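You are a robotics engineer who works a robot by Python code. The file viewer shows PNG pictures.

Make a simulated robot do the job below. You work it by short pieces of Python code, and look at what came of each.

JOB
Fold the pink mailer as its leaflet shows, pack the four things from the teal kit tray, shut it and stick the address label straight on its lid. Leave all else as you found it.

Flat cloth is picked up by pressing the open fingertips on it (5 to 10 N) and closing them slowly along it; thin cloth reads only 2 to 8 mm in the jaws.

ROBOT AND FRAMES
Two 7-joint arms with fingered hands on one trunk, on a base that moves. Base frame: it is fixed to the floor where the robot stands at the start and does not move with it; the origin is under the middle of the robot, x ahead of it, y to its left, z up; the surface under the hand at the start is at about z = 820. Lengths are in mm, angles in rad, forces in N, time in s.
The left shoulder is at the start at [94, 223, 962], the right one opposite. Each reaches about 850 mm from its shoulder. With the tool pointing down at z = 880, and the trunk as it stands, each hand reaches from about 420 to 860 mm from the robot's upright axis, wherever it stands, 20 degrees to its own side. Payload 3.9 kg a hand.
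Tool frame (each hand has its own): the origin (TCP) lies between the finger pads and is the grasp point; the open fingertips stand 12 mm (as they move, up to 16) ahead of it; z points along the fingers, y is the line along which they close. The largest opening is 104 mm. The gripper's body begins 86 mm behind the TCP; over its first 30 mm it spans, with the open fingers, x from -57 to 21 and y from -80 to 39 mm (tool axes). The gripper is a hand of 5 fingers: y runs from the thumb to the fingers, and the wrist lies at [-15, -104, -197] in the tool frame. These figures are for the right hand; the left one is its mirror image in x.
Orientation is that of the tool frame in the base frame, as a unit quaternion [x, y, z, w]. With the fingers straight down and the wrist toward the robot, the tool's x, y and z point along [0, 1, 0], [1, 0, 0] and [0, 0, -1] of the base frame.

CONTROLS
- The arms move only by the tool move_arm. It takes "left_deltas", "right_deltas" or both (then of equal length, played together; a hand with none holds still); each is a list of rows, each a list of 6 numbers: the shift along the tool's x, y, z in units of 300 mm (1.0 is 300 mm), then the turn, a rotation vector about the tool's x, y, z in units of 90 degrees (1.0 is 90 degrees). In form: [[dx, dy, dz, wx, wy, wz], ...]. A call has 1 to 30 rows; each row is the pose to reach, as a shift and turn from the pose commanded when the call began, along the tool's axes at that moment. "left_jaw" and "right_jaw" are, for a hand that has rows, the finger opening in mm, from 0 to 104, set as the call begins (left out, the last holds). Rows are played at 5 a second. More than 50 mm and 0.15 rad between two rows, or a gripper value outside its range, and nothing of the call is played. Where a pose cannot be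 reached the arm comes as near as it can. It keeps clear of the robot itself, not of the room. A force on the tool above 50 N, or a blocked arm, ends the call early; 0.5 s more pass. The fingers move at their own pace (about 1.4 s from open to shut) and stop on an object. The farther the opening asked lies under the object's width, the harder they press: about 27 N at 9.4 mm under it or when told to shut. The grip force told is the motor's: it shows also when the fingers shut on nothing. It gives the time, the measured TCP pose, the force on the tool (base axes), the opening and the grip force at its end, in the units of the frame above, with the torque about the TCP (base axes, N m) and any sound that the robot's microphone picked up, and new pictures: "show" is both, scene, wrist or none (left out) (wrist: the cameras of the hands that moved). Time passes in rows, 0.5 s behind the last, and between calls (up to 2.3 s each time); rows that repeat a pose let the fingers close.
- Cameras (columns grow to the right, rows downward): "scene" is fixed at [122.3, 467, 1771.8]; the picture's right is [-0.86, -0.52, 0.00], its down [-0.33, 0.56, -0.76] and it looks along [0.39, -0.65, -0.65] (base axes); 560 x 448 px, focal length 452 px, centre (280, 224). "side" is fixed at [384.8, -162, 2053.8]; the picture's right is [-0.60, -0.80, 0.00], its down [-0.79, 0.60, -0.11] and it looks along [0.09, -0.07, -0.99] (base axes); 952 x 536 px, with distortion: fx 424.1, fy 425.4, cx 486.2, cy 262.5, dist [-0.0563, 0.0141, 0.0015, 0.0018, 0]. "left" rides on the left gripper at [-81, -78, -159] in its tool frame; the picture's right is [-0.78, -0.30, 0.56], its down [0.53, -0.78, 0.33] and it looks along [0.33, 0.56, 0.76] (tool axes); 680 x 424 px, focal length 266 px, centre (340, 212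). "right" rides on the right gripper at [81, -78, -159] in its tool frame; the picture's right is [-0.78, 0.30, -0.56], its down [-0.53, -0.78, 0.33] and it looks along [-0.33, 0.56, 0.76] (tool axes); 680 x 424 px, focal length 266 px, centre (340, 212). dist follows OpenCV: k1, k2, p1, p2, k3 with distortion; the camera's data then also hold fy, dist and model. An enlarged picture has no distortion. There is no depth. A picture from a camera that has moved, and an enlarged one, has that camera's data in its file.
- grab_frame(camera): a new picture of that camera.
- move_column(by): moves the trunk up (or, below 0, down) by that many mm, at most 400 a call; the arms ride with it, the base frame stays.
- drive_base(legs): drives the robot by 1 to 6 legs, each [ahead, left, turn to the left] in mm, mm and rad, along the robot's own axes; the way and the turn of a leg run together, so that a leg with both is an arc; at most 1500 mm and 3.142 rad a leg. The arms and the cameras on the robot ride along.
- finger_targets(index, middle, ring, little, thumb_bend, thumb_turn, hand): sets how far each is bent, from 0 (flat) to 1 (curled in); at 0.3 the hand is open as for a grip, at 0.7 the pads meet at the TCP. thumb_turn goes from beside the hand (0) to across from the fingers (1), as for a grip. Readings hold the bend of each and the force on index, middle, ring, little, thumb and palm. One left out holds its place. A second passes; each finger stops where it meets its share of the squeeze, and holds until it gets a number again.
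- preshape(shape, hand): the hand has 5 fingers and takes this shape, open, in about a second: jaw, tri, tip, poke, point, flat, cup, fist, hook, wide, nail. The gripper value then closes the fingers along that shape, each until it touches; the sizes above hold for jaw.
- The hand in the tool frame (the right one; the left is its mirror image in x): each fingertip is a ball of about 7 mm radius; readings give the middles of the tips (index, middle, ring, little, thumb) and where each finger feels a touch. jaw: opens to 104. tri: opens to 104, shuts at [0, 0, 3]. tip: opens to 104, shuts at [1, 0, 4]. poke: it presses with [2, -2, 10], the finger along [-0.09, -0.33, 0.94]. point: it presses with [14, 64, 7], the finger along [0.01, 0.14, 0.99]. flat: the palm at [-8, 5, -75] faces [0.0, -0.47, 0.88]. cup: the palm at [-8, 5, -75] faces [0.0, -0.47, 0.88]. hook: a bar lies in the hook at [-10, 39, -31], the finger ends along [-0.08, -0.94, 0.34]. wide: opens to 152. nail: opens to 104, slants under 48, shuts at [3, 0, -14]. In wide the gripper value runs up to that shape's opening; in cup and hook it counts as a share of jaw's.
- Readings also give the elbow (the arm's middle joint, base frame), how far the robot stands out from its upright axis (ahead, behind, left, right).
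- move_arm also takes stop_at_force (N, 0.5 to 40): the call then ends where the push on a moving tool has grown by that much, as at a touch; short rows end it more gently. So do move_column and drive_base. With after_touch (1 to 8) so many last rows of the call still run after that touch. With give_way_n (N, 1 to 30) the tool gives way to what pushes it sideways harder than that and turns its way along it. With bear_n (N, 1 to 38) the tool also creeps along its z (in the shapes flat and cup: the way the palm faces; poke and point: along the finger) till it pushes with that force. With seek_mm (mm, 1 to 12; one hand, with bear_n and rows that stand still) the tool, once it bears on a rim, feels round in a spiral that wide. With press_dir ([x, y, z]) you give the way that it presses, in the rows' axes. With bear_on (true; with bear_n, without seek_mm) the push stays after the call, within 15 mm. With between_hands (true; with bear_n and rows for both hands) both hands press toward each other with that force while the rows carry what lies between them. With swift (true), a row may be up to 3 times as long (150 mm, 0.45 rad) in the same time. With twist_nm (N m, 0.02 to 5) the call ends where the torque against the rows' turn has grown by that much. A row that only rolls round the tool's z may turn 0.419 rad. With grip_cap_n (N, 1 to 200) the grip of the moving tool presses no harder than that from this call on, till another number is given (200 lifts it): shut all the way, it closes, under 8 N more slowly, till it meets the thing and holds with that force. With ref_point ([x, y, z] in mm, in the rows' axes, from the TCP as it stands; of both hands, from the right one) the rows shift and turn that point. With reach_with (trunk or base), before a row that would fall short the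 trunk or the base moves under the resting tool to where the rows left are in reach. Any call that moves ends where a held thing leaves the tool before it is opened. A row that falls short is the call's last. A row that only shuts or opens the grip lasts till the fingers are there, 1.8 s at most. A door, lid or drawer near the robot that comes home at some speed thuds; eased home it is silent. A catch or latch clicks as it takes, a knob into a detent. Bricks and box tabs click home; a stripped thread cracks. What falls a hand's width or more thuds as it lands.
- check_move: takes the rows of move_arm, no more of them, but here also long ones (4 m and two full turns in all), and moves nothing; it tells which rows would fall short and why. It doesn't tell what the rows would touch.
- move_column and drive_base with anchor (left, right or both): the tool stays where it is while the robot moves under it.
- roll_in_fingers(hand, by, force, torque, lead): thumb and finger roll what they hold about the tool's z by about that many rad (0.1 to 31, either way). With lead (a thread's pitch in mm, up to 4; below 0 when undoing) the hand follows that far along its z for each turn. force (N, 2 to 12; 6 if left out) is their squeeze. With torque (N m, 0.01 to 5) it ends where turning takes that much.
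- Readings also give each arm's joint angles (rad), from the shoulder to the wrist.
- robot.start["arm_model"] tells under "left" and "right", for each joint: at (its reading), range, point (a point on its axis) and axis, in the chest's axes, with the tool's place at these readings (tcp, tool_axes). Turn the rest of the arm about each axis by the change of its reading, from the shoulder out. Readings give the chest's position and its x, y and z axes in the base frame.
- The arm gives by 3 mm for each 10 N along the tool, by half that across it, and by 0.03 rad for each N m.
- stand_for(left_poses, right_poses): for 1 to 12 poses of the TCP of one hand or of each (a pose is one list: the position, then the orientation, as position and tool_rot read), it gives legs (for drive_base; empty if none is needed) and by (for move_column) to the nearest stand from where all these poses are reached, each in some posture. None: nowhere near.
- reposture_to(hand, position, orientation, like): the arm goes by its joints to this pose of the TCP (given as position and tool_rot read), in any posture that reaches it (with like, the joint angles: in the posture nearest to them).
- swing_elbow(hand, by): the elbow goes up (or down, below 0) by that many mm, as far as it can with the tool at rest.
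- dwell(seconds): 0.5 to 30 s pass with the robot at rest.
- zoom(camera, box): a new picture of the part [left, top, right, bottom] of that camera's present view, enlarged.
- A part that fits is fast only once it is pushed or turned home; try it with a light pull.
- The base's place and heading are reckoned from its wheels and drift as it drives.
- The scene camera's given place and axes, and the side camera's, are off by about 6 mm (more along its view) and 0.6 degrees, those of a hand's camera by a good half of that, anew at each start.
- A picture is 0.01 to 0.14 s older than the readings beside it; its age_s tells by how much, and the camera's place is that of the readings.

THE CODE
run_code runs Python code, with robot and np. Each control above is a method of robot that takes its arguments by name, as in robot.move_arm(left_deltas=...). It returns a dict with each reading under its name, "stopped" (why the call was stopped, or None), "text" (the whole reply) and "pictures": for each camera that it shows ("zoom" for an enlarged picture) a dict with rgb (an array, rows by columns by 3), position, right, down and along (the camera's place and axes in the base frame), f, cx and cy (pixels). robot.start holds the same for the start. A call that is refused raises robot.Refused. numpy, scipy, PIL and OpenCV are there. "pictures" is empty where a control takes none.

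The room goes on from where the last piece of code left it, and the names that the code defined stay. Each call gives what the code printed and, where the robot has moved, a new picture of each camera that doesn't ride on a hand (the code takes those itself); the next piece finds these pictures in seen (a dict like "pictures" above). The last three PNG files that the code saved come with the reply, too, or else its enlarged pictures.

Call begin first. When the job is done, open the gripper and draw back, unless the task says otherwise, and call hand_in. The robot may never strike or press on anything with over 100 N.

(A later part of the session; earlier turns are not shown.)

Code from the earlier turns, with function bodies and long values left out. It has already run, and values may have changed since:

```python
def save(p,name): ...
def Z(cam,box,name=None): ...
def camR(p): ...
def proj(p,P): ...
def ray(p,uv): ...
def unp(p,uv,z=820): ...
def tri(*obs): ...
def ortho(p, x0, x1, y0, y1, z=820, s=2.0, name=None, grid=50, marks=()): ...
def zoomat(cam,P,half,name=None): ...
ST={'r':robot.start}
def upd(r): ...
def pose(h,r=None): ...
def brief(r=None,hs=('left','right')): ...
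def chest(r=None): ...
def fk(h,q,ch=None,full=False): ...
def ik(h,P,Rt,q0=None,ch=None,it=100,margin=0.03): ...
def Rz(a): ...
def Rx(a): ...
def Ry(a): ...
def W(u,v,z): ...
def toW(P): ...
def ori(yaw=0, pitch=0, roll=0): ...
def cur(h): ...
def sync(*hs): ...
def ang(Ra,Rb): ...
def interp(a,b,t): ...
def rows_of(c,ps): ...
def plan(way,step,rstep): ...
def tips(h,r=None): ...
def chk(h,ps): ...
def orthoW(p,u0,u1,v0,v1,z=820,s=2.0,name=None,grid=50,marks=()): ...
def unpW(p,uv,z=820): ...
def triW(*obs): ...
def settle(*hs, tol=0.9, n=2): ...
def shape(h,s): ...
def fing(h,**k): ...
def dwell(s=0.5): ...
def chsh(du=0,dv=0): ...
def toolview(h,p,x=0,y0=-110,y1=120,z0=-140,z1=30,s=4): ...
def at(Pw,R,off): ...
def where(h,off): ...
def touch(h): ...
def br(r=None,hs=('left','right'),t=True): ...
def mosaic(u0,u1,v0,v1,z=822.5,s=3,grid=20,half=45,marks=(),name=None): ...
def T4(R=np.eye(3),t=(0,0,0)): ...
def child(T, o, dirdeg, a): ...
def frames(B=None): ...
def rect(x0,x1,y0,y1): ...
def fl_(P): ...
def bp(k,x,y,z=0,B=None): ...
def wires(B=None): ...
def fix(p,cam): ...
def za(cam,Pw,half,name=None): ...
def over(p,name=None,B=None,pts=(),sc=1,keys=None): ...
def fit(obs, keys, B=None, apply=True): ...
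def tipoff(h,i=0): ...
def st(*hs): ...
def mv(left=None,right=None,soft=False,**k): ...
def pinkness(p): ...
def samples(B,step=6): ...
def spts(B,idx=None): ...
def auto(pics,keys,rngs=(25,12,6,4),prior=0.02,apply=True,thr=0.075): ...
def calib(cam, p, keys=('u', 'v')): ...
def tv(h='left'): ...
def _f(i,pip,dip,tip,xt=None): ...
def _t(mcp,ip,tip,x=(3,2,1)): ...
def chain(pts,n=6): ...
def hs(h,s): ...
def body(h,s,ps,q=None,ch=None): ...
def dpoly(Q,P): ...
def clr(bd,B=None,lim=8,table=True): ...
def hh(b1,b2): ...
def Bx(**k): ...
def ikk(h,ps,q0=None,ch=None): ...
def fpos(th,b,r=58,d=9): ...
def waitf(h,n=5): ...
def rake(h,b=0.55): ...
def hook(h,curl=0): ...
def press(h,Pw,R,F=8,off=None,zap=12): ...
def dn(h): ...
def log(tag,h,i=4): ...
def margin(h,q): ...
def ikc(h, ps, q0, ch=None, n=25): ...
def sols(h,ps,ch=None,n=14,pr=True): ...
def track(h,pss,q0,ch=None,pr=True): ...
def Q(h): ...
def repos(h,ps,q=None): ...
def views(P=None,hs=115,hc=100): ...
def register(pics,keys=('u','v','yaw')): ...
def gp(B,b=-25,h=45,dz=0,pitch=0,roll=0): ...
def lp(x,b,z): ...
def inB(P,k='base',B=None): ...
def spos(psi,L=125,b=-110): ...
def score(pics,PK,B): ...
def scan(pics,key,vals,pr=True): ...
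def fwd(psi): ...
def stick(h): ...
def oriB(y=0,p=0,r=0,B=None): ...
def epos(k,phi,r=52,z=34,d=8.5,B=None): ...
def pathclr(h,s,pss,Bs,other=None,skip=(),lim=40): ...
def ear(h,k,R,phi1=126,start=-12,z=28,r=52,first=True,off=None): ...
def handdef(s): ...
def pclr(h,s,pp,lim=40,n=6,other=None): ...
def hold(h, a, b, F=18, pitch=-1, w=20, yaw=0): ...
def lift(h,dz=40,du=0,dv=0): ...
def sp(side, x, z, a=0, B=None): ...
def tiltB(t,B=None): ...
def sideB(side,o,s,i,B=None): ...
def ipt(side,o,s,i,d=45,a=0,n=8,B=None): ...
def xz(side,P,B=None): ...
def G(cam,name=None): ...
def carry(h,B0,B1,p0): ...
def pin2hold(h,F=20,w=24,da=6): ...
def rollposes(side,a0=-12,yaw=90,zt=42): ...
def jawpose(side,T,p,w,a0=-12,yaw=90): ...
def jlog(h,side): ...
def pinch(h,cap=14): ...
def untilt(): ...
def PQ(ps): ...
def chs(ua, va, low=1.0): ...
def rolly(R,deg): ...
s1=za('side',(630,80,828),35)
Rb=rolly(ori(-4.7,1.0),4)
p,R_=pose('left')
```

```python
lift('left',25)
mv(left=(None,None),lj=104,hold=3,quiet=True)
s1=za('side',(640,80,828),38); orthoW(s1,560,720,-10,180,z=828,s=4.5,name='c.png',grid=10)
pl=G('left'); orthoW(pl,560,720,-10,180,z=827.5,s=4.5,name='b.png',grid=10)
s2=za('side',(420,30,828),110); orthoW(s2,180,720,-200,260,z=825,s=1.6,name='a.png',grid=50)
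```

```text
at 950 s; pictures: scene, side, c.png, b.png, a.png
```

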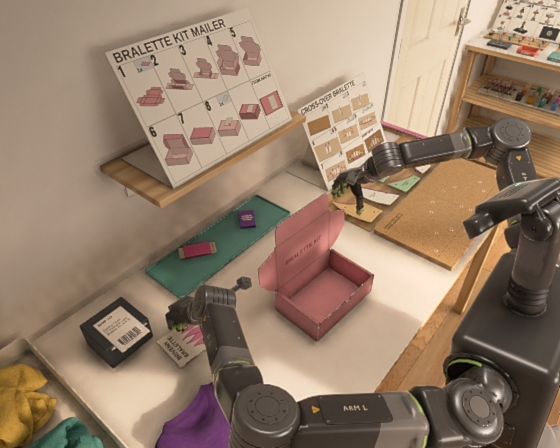

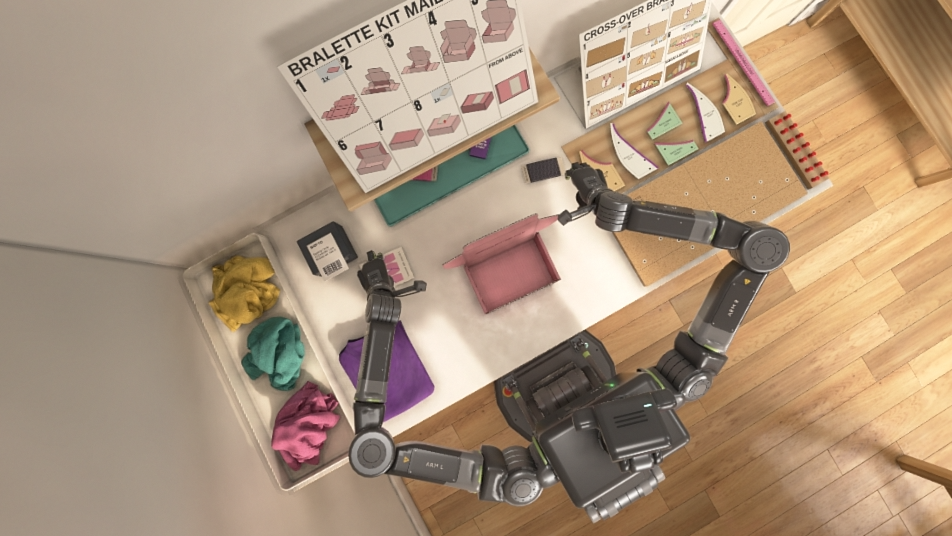

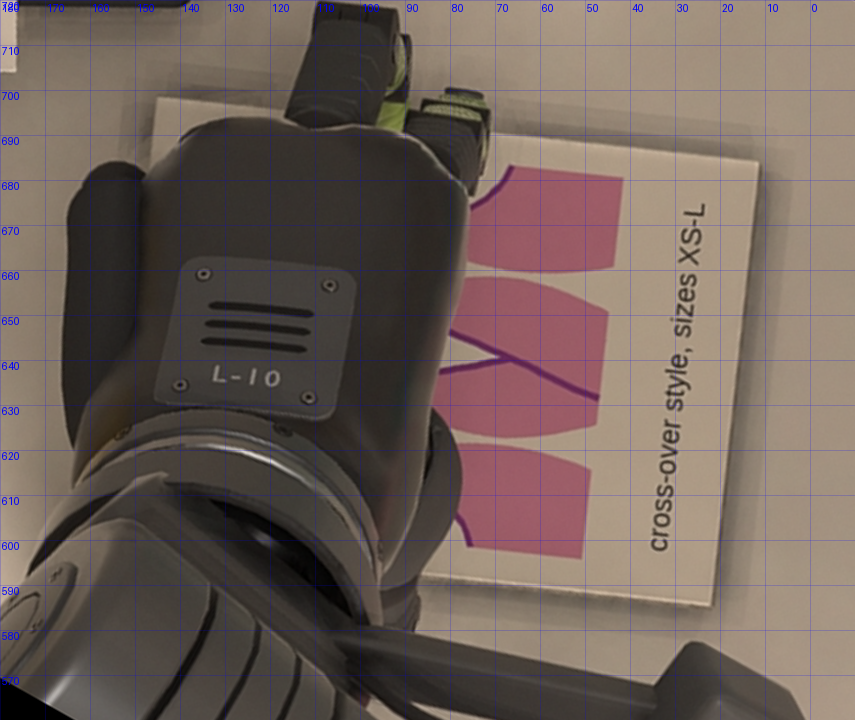

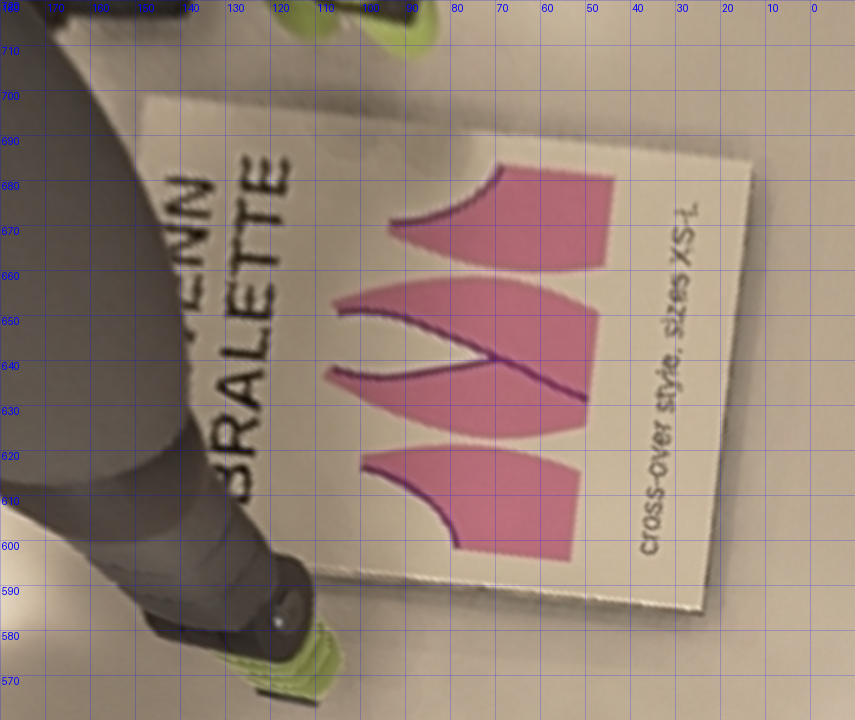

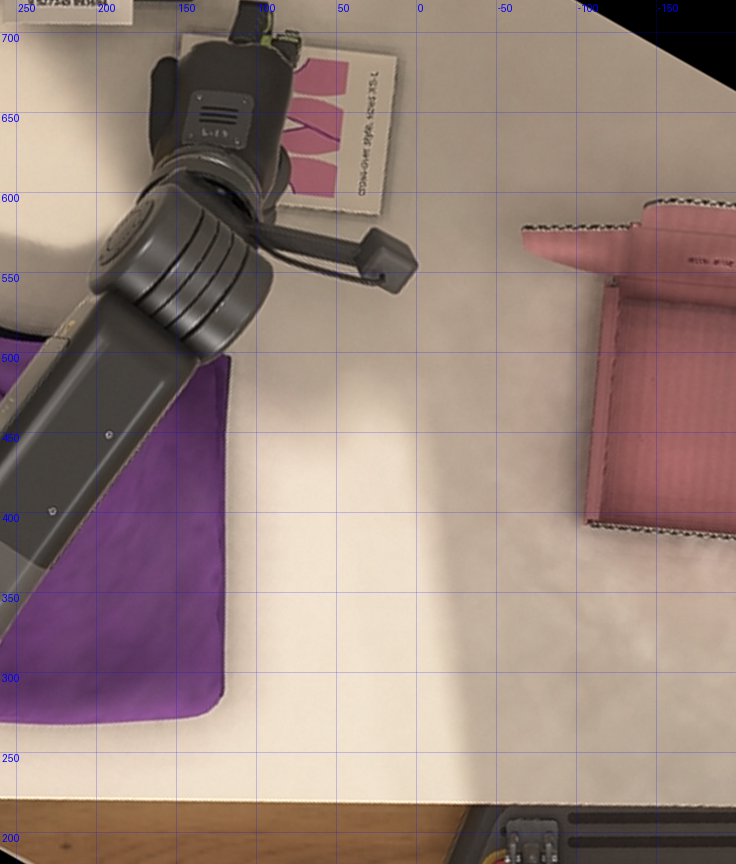

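```python
Rg=lambda y: rolly(ori(y,1.0),4)
path=[(W(590,38,831),Rg(-6)),(W(490,20,831),Rg(-15)),(W(390,5,831),Rg(-55)),(W(345,0,831),Rg(-85))]
print(robot.check_move(left_deltas=rows_of(cur('left'),path))['text'][:300].split('\n')[0])
pclr('left','tri100',path)
for ua in (-170,-260,-340):
    for yw in (0,-20):
        print('left',ua,yw); ps=(W(192,0,824),ori(yw,60)); q=sols('left',ps,chs(ua,-215,0),n=10)
print('right -170'); q=sols('right',(W(192,-20,824),ori(20,60)),chs(-170,-215,0),n=10)
```

```text
every row is in reach
left clear [(0.3, 'table', 'T'), (0.3, 'table', 'T'), (0.3, 'table', 'T'), (0.3, 'table', 'T')]
left -170 0
left -170 -20
    0.50  1.45 -1.47  2.44  1.62  1.11 -0.90 m 0.07 elbow [-91.1 332.  997.2]
   -0.65  0.54  0.13  2.44  0.22  0.11  0.24 m 0.07 elbow [-302.1  178.4  844.6]
    0.14  1.44 -1.10  2.44 -1.54 -1.06  2.23 m 0.07 elbow [-104.2  331.5  990.9]
   -0.65  0.56  0.13  2.44 -2.83 -0.11 -2.97 m 0.03 elbow [-300.1  184.   847.4]
left -260 0
    0.37  1.06 -1.05  2.36 -1.10 -1.20  1.74 m 0.15 elbow [-156.6  286.3  881.9]
   -0.27  0.13 -0.04  2.36 -0.42 -0.26  0.49 m 0.15 elbow [-320.    49.8  748.2]
left -260 -20
   -0.26  0.58  0.01  2.28  0.30 -0.07  0.23 m 0.24 elbow [-296.6  187.9  793.3]
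    0.44  1.31 -1.08  2.28 -1.32 -0.84  2.22 m 0.24 elbow [-165.3  320.8  955.9]
   -0.25  0.74 -0.09  2.28 -1.15 -0.17  1.75 m 0.24 elbow [-282.   228.5  821.2]
   -0.26  0.58  0.01  2.28 -2.84  0.06 -2.91 m 0.02 elbow [-296.6  187.9  793.3]
left -340 0
    0.01  0.19 -0.10  2.16 -0.44 -0.34  0.57 m 0.35 elbow [-311.3   67.9  730.1]
    0.50  0.94 -0.94  2.16 -0.95 -1.02  1.70 m 0.35 elbow [-203.4  262.8  858.9]
left -340 -20
    0.21  0.95 -0.50  2.07 -1.17 -0.37  1.98 m 0.44 elbow [-255.3  270.2  854.7]
    0.05  0.59 -0.12  2.07  0.36 -0.12  0.22 m 0.44 elbow [-293.5  189.3  777.6]
    0.08  0.72 -0.23  2.07 -0.71 -0.15  1.37 m 0.44 elbow [-283.6  222.2  802.1]
    0.05  0.59 -0.13  2.07 -2.79  0.12 -2.91 m 0.07 elbow [-293.5  189.7  777.9]
right -170
    0.35 -0.07 -1.39  1.87 -1.32 -1.10  1.18 m 0.33 elbow [ -47.7 -394.8  733. ]
at 952 s; pictures: scene, side
```

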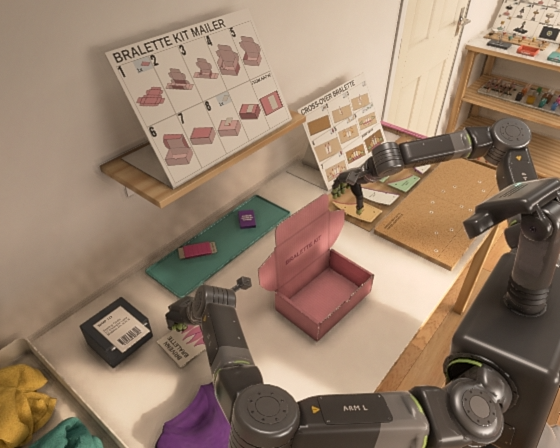

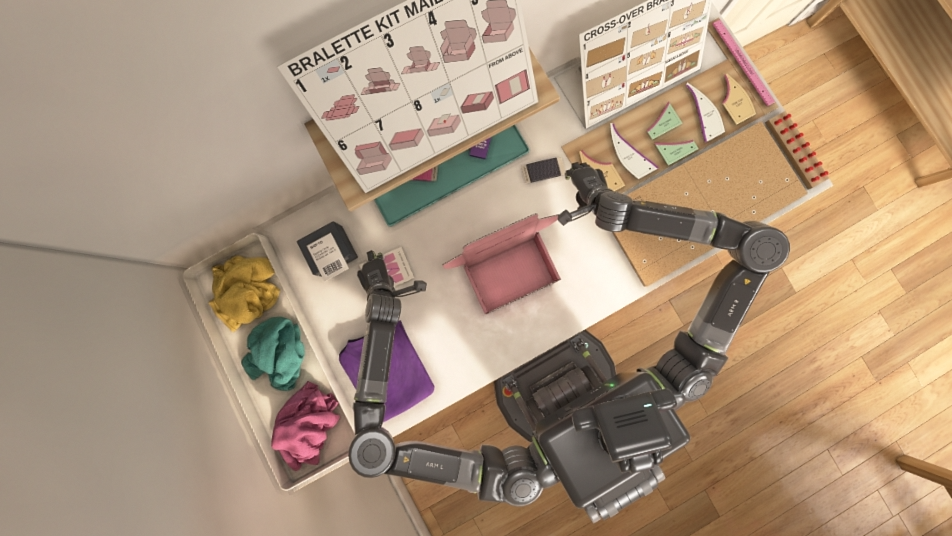

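```python
mv(left=(W(643.5,84,841),Rg(-6.2)),quiet=True,step=10); st('left')
mv(left=(W(643.5,84,825),Rg(-6.2)),step=1.5,stop_at_force=2)
mv(left=(None,None),hold=4,bear_n=2.5,press_dir=dn('left'),lj=95,grip_cap_n=4)
sync('left'); z0=pose('left')[0][2]
mv(left=[(W(595,40,z0),Rg(-6)),(W(500,22,z0),Rg(-15))],step=12,bear_n=2,press_dir=dn('left'),soft=True)
s2=za('side',(450,30,828),80); orthoW(s2,300,650,-130,200,z=827,s=2.2,name='a.png',grid=50); save(G('left'),'b.png')
```

```text
L [644.2  83.8 829.9] F [-0.9  0.5  0.9] w 98.2 ff [0.0, 0.6, 0.1, 0.0, 0.6, 0.0]   touch M:[ 5.  61.7 11.6]@[706.4  82.6 820.2] T:[ -0.6 -59.4   8.7]@[585.4  90.4 819.7]
  STOP: stopped in row 10 (left hand): the force on the tool changed by as much as was asked; the commanded pose now l
L [644.5  84.5 830.1] F [-0.2  0.1  2.8] w 94.7 ff [5.5, 0.3, 0.1, 0.0, 4.6, 0.1]   touch I:[-8.4 50.   3.4]@[693.3  70.8 827.3] T:[  0.3 -50.8   3.2]@[594.2  90.7 825.7]
L [499.   20.6 831.1] F [0.1 0.2 1.8] w 95.8 ff [3.9, 0.1, 0.0, 0.1, 2.7, 0.0]   touch I:[-8.1 49.9  4.1]@[545.3   0.3 827.5] T:[ -0.1 -50.5   2. ]@[450.2  33.5 828.1]
at 964 s; pictures: scene, side, a.png, b.png
```

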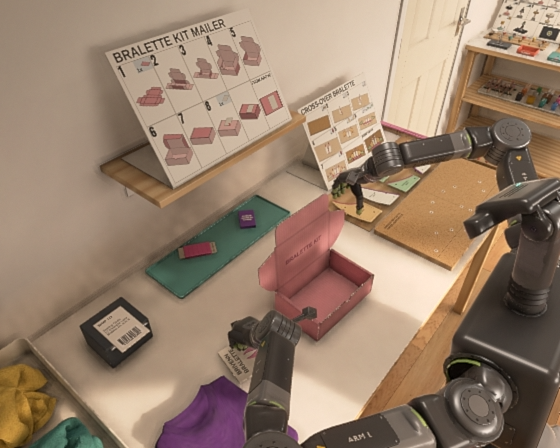

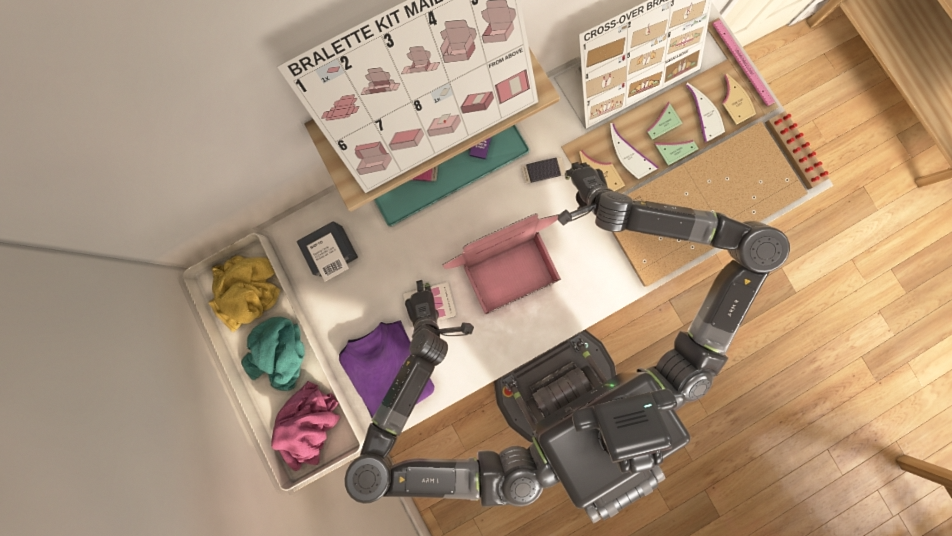

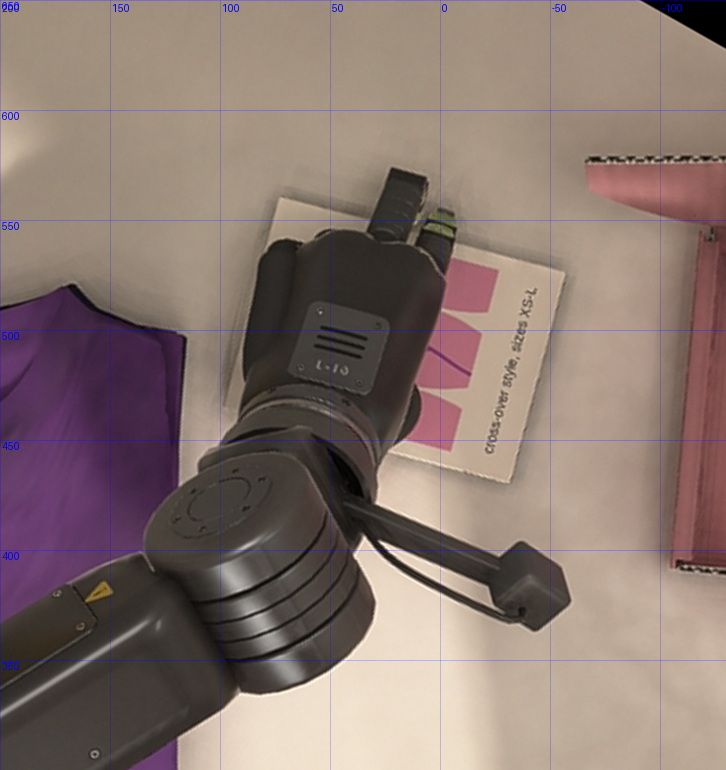

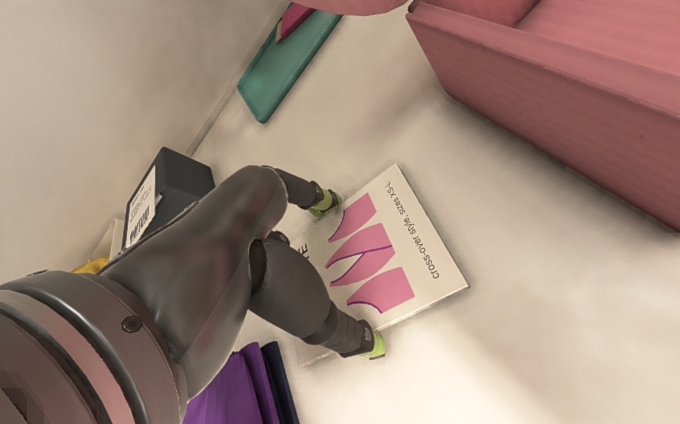

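```python
sync('left'); z0=pose('left')[0][2]
path=[(W(440,10,z0),Rg(-35)),(W(390,2,z0),Rg(-65)),(W(345,-5,z0),Rg(-98))]
print(robot.check_move(left_deltas=rows_of(cur('left'),path))['text'][:300].split('\n')[0]); pclr('left','tri100',path)
mv(left=path,step=12,rstep=0.09,bear_n=2,press_dir=dn('left'),soft=True)
s2=za('side',(350,0,828),80); orthoW(s2,190,540,-150,200,z=827,s=2.2,name='a.png',grid=50); save(G('left'),'b.png'); print(Q('left').round(2),toW(ST['r']['left_elbow']))
```

```text
every row is in reach
left clear [(0.2, 'table', 'T'), (0.4, 'table', 'T'), (0.4, 'table', 'T')]
L [345.5  -4.7 831.1] F [ 1.  -0.3  2.2] w 95.8 ff [2.5, 0.4, 0.0, 0.0, 3.6, 0.0]   touch I:[-7.9 50.2  4. ]@[331.  -53.4 827.5] M:[ 7.4 54.8  7.9]@[345.7 -60.2 824.7] T:[  0.1 -50.6   3.8]@[352.8  45.3 826.4]
[ 1.9  1.3 -1.9  2.2  2.1 -1.  -1.1] [ 153.   320.4 1075.9]
at 968 s; pictures: scene, side, a.png, b.png
```

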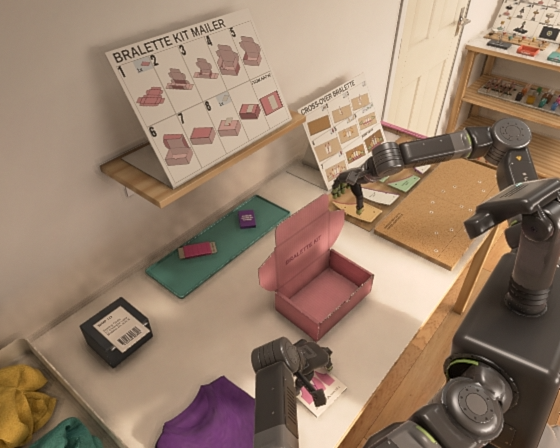

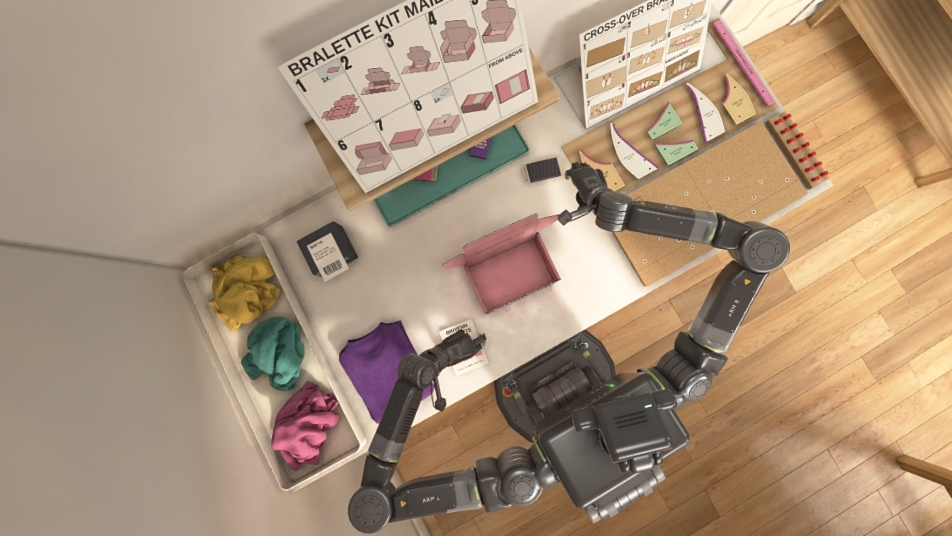

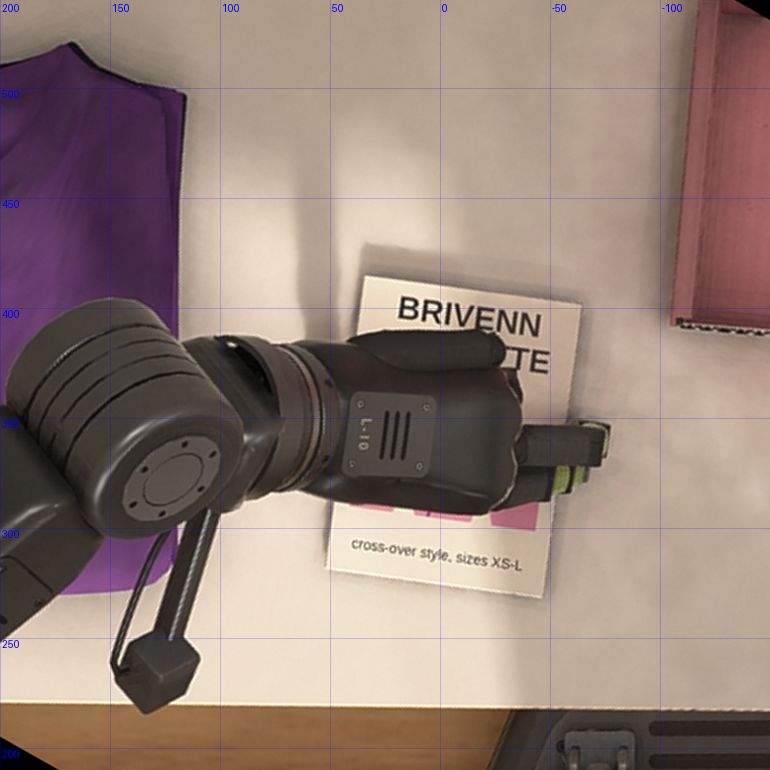

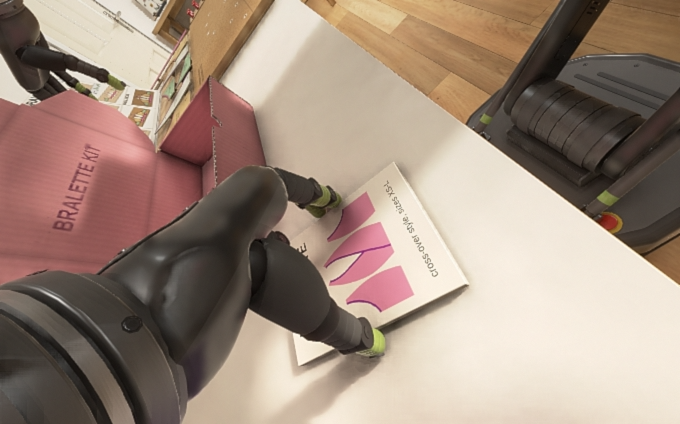

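```python
s=G('side'); s=fix(s,'side')
orthoW(s,-1300,400,-1500,900,z=0,s=0.4,name='a.png',grid=200)
for z in (0,400,800): print(z,unpW(s,(905,465),z))
for k,p in robot.start['pictures'].items(): print(k)
```

```text
0 [-1248.  -1501.4     0. ]
400 [ -926.1 -1231.5   400. ]
800 [-604.3 -961.6  800. ]
scene
right
left
side
at 968 s; pictures: a.png
```

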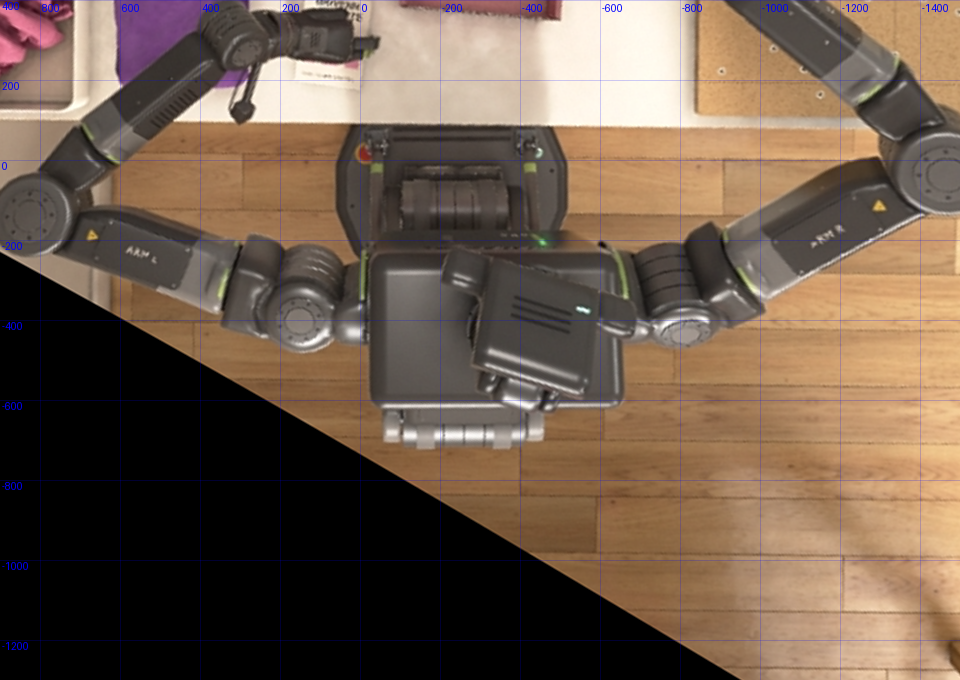

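```python
r=upd(robot.drive_base(legs=[[-160,0,0]],anchor='left')); sync(); br(); print(r['robot x, y, heading'])
s2=za('side',(300,0,828),70); orthoW(s2,130,450,-150,200,z=827,s=2.4,name='a.png',grid=25); print(Q('left').round(2))
```

```text
L [345.   -5.1 831.6] F [-0.7 -0.2  4.7] w 97.5 ff [5.5, 0.6, 0.0, 0.0, 5.1, 0.1]   touch I:[-8.7 50.1  4. ]@[329.8 -53.6 828. ] M:[ 9.  50.5  6.5]@[347.4 -56.5 826.6] T:[  0.8 -49.5   3.9]@[352.8  43.7 826.9]
R [ 394.6 -469.2  960.7] F [ 0.1  0.5 -0.8] w 79.1 ff [0.0, 0.1, 0.1, 0.0, 0.1, 0.0]  
[-196.2, -188.5, -0.131]
[ 1.8  0.9 -1.8  1.5  2.3 -1.1 -1.3]
at 973 s; pictures: scene, side, a.png
```

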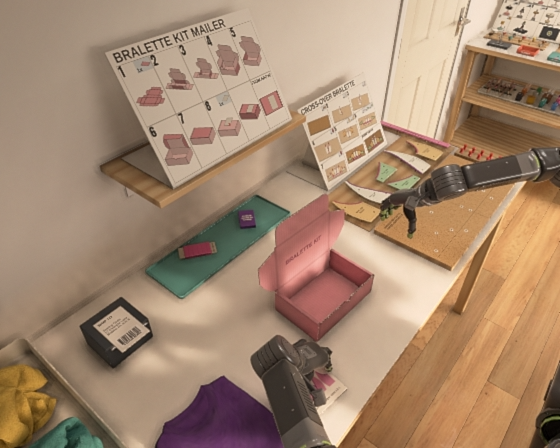

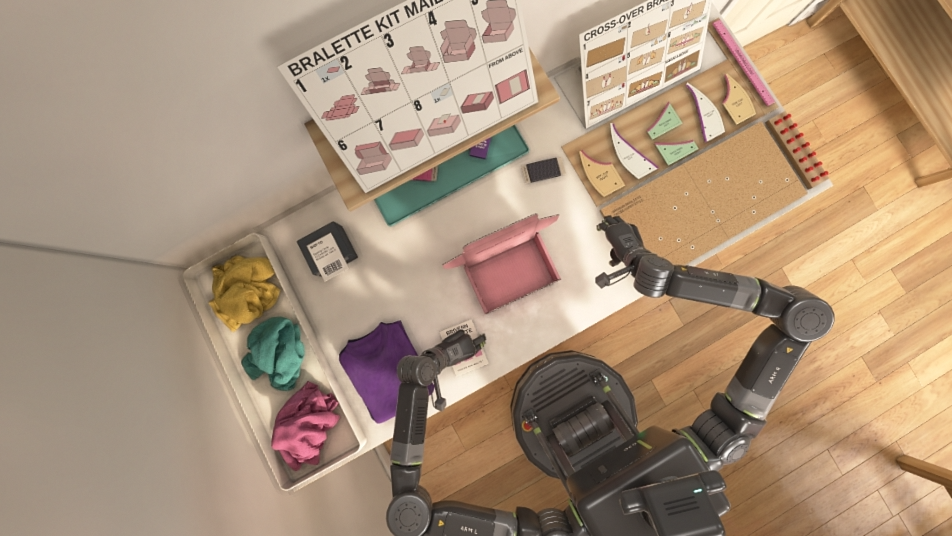

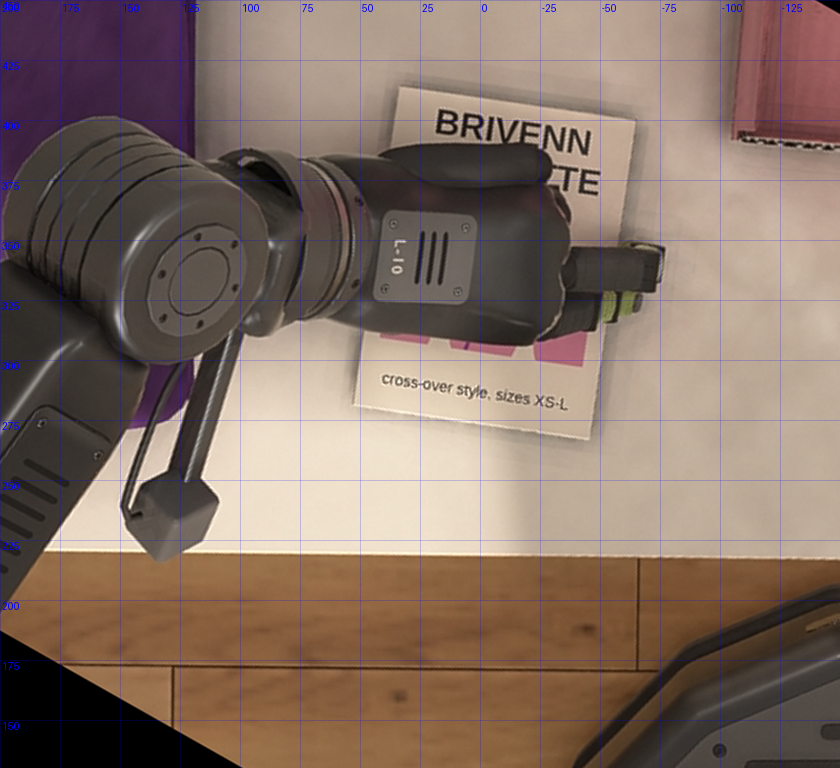

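```python
sync('left'); p,R_=pose('left')
mv(left=[(p+W(-97,0,0),R_)],step=10,bear_n=2,press_dir=dn('left'),soft=True)
mv(left=(None,None),lj=104,hold=4,quiet=True,soft=True); log('open','left',0)
lift('left',70)
s2=za('side',(260,0,828),60); orthoW(s2,130,400,-130,150,z=827,s=3,name='a.png',grid=25); save(G('left'),'b.png')
```

```text
L [248.   -3.6 831.3] F [ 1.4 -0.   0.9] w 97.3 ff [4.6, 0.1, 0.0, 0.0, 4.6, 0.0]   touch I:[-9.  50.1  5.1]@[232.6 -52.2 826.6] T:[ -1.4 -50.1   4.4]@[253.7  46.1 825.8]
open [232.  -59.9 828.5] F [-0.1 -0.2  0.5] [0.1, 0.0, 0.1, 0.0, 0.1, 0.0] | other [-0.1  0.2 -0. ] []
at 979 s; pictures: scene, side, a.png, b.png
```

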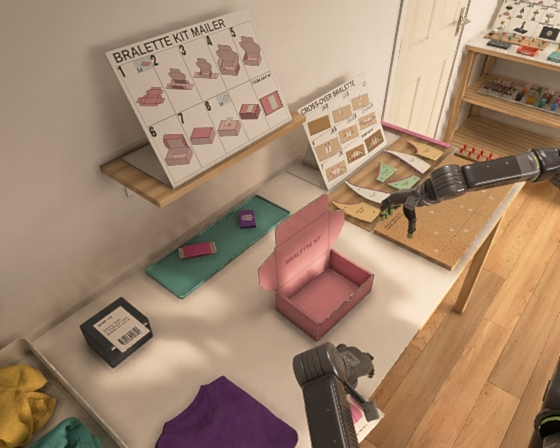

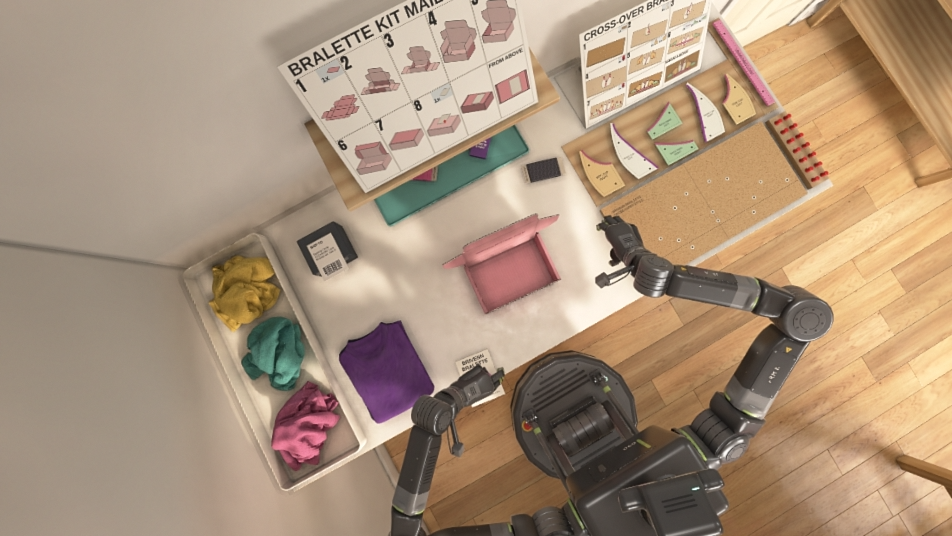

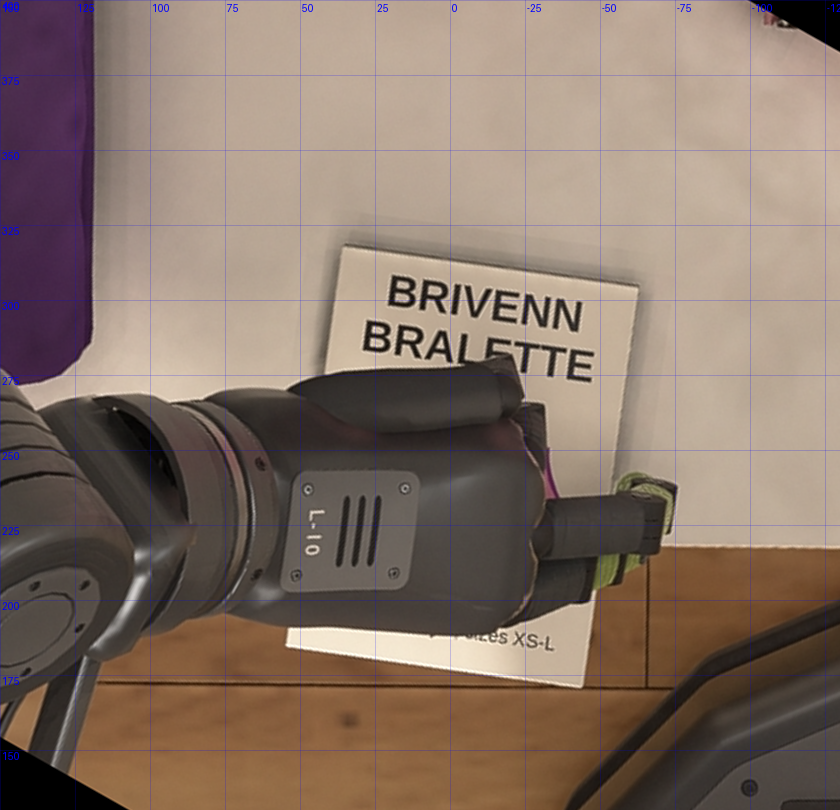

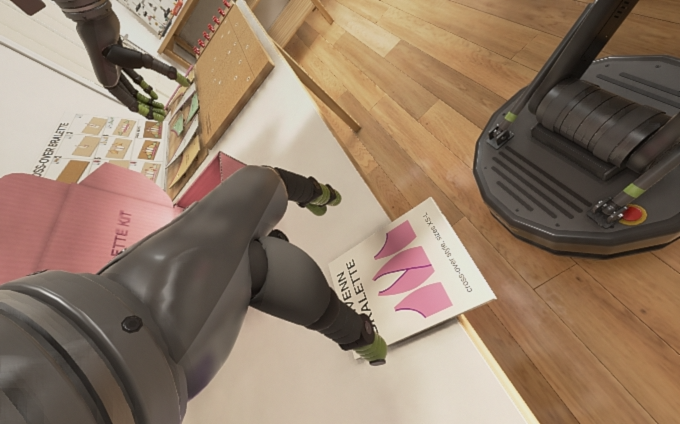

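```python
mv(left=(cur('left')[0]+W(0,0,30),None),lj=36,quiet=True)
r=upd(robot.drive_base(legs=[[-160,0,0]])); sync(); br(); print(r['robot x, y, heading'])
path=[(W(130,0,930),ori(-60,15)),(W(130,10,915),ori(-25,35)),(W(125,12,880),ori(-10,55)),(W(125,12,840),ori(-8,72)),(W(125,12,824),ori(-8,72)),(W(200,2,824),ori(-8,72))]
t=track('left',path,Q('left'))
print(robot.check_move(left_deltas=rows_of(cur('left'),path))['text'][:400].split('\n')[0])
for ps,q in zip(path,t or []): print(clr(body('left','tri36',ps,q),lim=30))
```

```text
L [ 89.   -3.5 928.4] F [-0.3  0.4  0.7] w 34.3 ff [0.0, 0.1, 0.0, 0.0, 0.0, 0.0]  
R [ 237.  -469.3  960.8] F [ 0.5 -0.1 -0.5] w 79.1 ff [0.1, 0.0, 0.0, 0.1, 0.0, 0.1]  
[-348.0, -171.9, -0.126]
    1.71  1.32 -1.42  2.03  1.98 -0.84 -0.45 m 0.48 elbow [-172.6  320.5 1056. ]
    1.34  1.53 -1.35  2.45  0.35 -0.52  1.19 m 0.07 elbow [-242.   334.7 1046.6]
    0.81  1.37 -1.31  2.48 -0.83 -1.02  1.89 m 0.03 elbow [-220.1  325.7  991.8]
    0.47  1.17 -1.21  2.22 -1.44 -1.18  2.14 m 0.29 elbow [-223.5  302.8  919.8]
    0.34  1.13 -1.09  2.17 -1.50 -1.13  2.16 m 0.34 elbow [-236.6  296.1  902.3]
    0.42  0.96 -0.94  2.00 -1.43 -0.92  2.14 m 0.51 elbow [-210.7  266.3  862.7]
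every row is in reach
[]
[]
[]
[]
[]
[(12.1, 'table', 'T'), (18.4, 'table', 'M'), (19.6, 'table', 'I')]
at 981 s; pictures: scene, side
```

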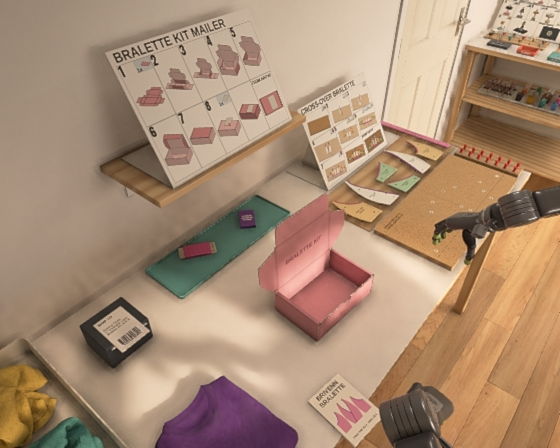

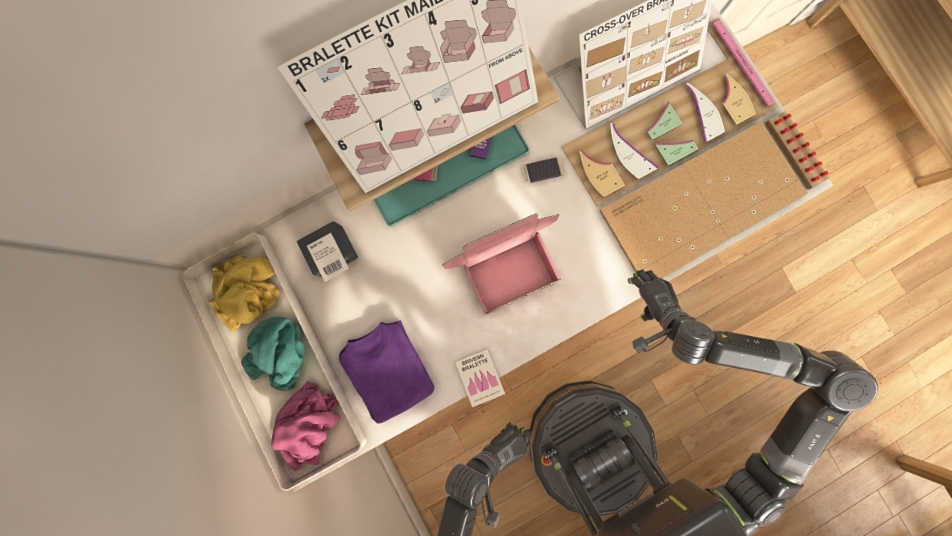

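```python
path=[(W(190,0,945),ori(-60,15)),(W(240,0,935),ori(-25,40)),(W(225,8,905),ori(-8,72)),(W(140,12,870),ori(-8,72)),(W(140,12,824),ori(-8,72))]
t=track('left',path,Q('left'))
print(robot.check_move(left_deltas=rows_of(cur('left'),path))['text'][:400].split('\n')[0]); pclr('left','tri36',path)
mv(left=path[:3],step=25,rstep=0.1); print(Q('left').round(2),toW(ST['r']['left_elbow']))
mv(left=path[3:],step=20); st('left'); print(Q('left').round(2),toW(ST['r']['left_elbow']), tips('left')[[0,1,4]])
pl=G('left'); save(pl,'b.png')
s2=za('side',(200,0,828),60); orthoW(s2,80,350,-130,150,z=827,s=3,name='a.png',grid=25)
```

```text
1.72  1.16 -1.39  1.80  2.01 -0.92 -0.52 m 0.72 elbow [-124.   300.5 1056.9]
    1.24  1.23 -1.13  2.11  0.49 -0.49  0.97 m 0.40 elbow [-158.7  311.3 1003.4]
    0.32  0.85 -0.53  2.12 -1.13 -0.62  1.80 m 0.39 elbow [-220.8  248.3  838. ]
   -0.03  0.94 -0.47  2.27 -1.43 -0.74  1.99 m 0.24 elbow [-293.6  266.6  854.3]
   -0.01  0.91 -0.57  2.14 -1.61 -0.80  2.15 m 0.37 elbow [-293.2  259.6  845.6]
every row is in reach
left clear [(99,), (99,), (99,), (99,), (99,)]
L [226.5   8.6 904.4] F [-0.5 -0.6  0.3] w 34.3 ff [0.0, 0.0, 0.0, 0.1, 0.0, 0.0] err [ 1.5  0.6 -0.6] 
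[ 0.9  1.1 -1.3  2.1 -1.1 -1.   2.1] [-163.4  295.   940.3]
L [141.6  12.6 824. ] F [ 0.3 -0.3  0.7] w 34.3 ff [0.0, 0.0, 0.0, 0.0, 0.1, 0.0] err [1.6 0.6 0. ] 
[ 0.6  1.1 -1.4  2.1 -1.4 -1.2  2.2] [-199.3  297.1  926.3] [[152.1   2.3 846.7]
 [153.4  18.5 846.7]
 [136.1  13.  797.9]]
at 989 s; pictures: scene, side, b.png, a.png
```

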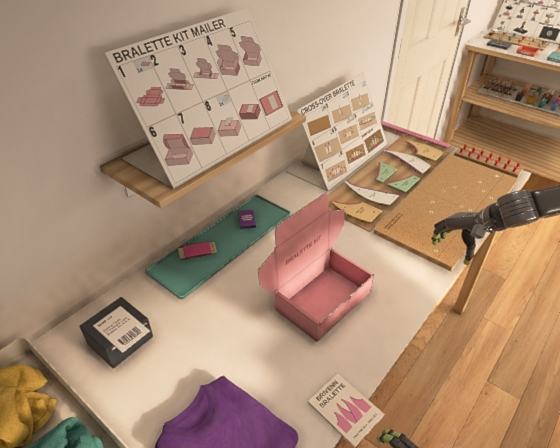

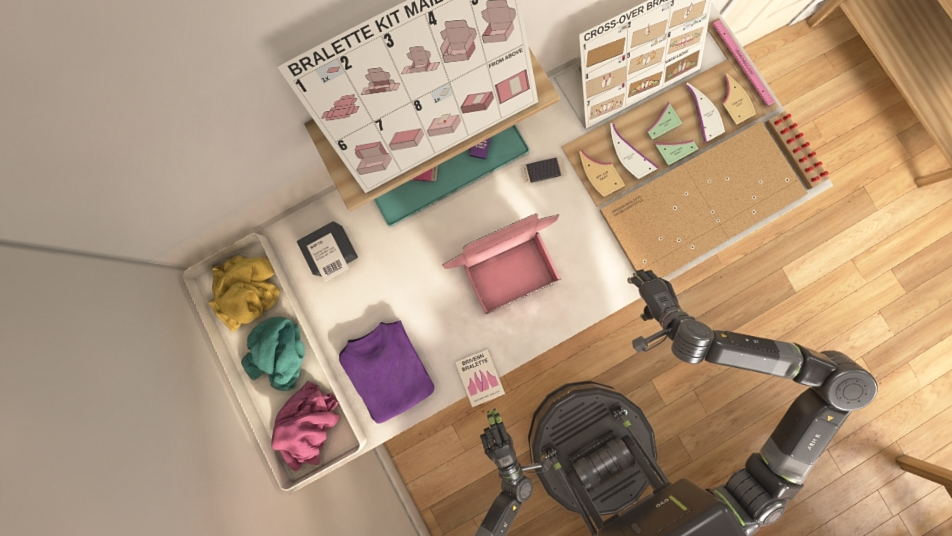

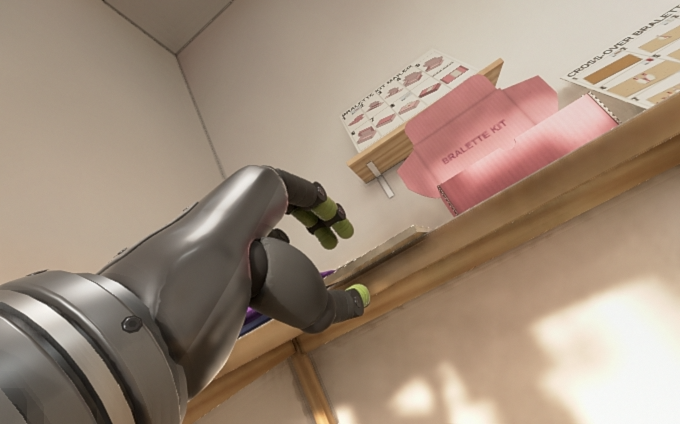

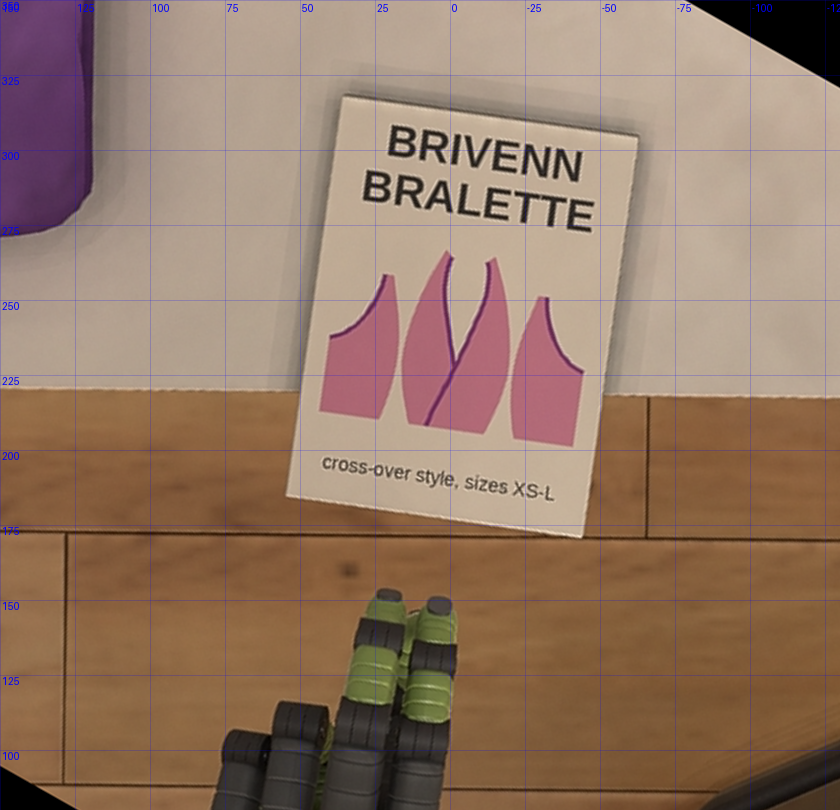

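```python
Rp=ori(-8,72)
mv(left=(W(202,2.5,824.7),Rp),step=8,quiet=True,stop_at_force=4); st('left'); br(hs=['left'])
mv(left=(None,None),lj=16,hold=3,quiet=True,grip_cap_n=5)
mv(left=(None,None),lj=0,hold=8,grip_cap_n=5); print(tips('left')[[0,1,4]])
save(Z('left',[260,150,460,330]),'b.png')
s2=za('side',(200,0,828),60); orthoW(s2,80,350,-130,150,z=827,s=3,name='a.png',grid=25)
```

```text
L [202.    2.2 824.4] F [ 0.5 -0.1 -0.1] w 34.3 ff [0.0, 0.1, 0.0, 0.0, 0.1, 0.0] err [ 0.  -0.3 -0.3] 
L [202.2   2.3 825. ] F [0.7 0.2 1.8] w 4.5 ff [4.2, 2.3, 0.0, 0.0, 4.0, 0.0] err [ 0.2 -0.2  0.3]  touch I:[-8.9  4.6  6. ]@[208.   -7.5 827.5] M:[7.4 5.4 6. ]@[210.6   8.6 828.3] T:[ 0.  -3.7  1.3]@[202.3   2.3 821.1]
[[208.9  -8.1 833.9]
 [210.2   9.1 833.4]
 [202.2   2.5 815. ]]
at 996 s; pictures: scene, side, b.png, a.png
```

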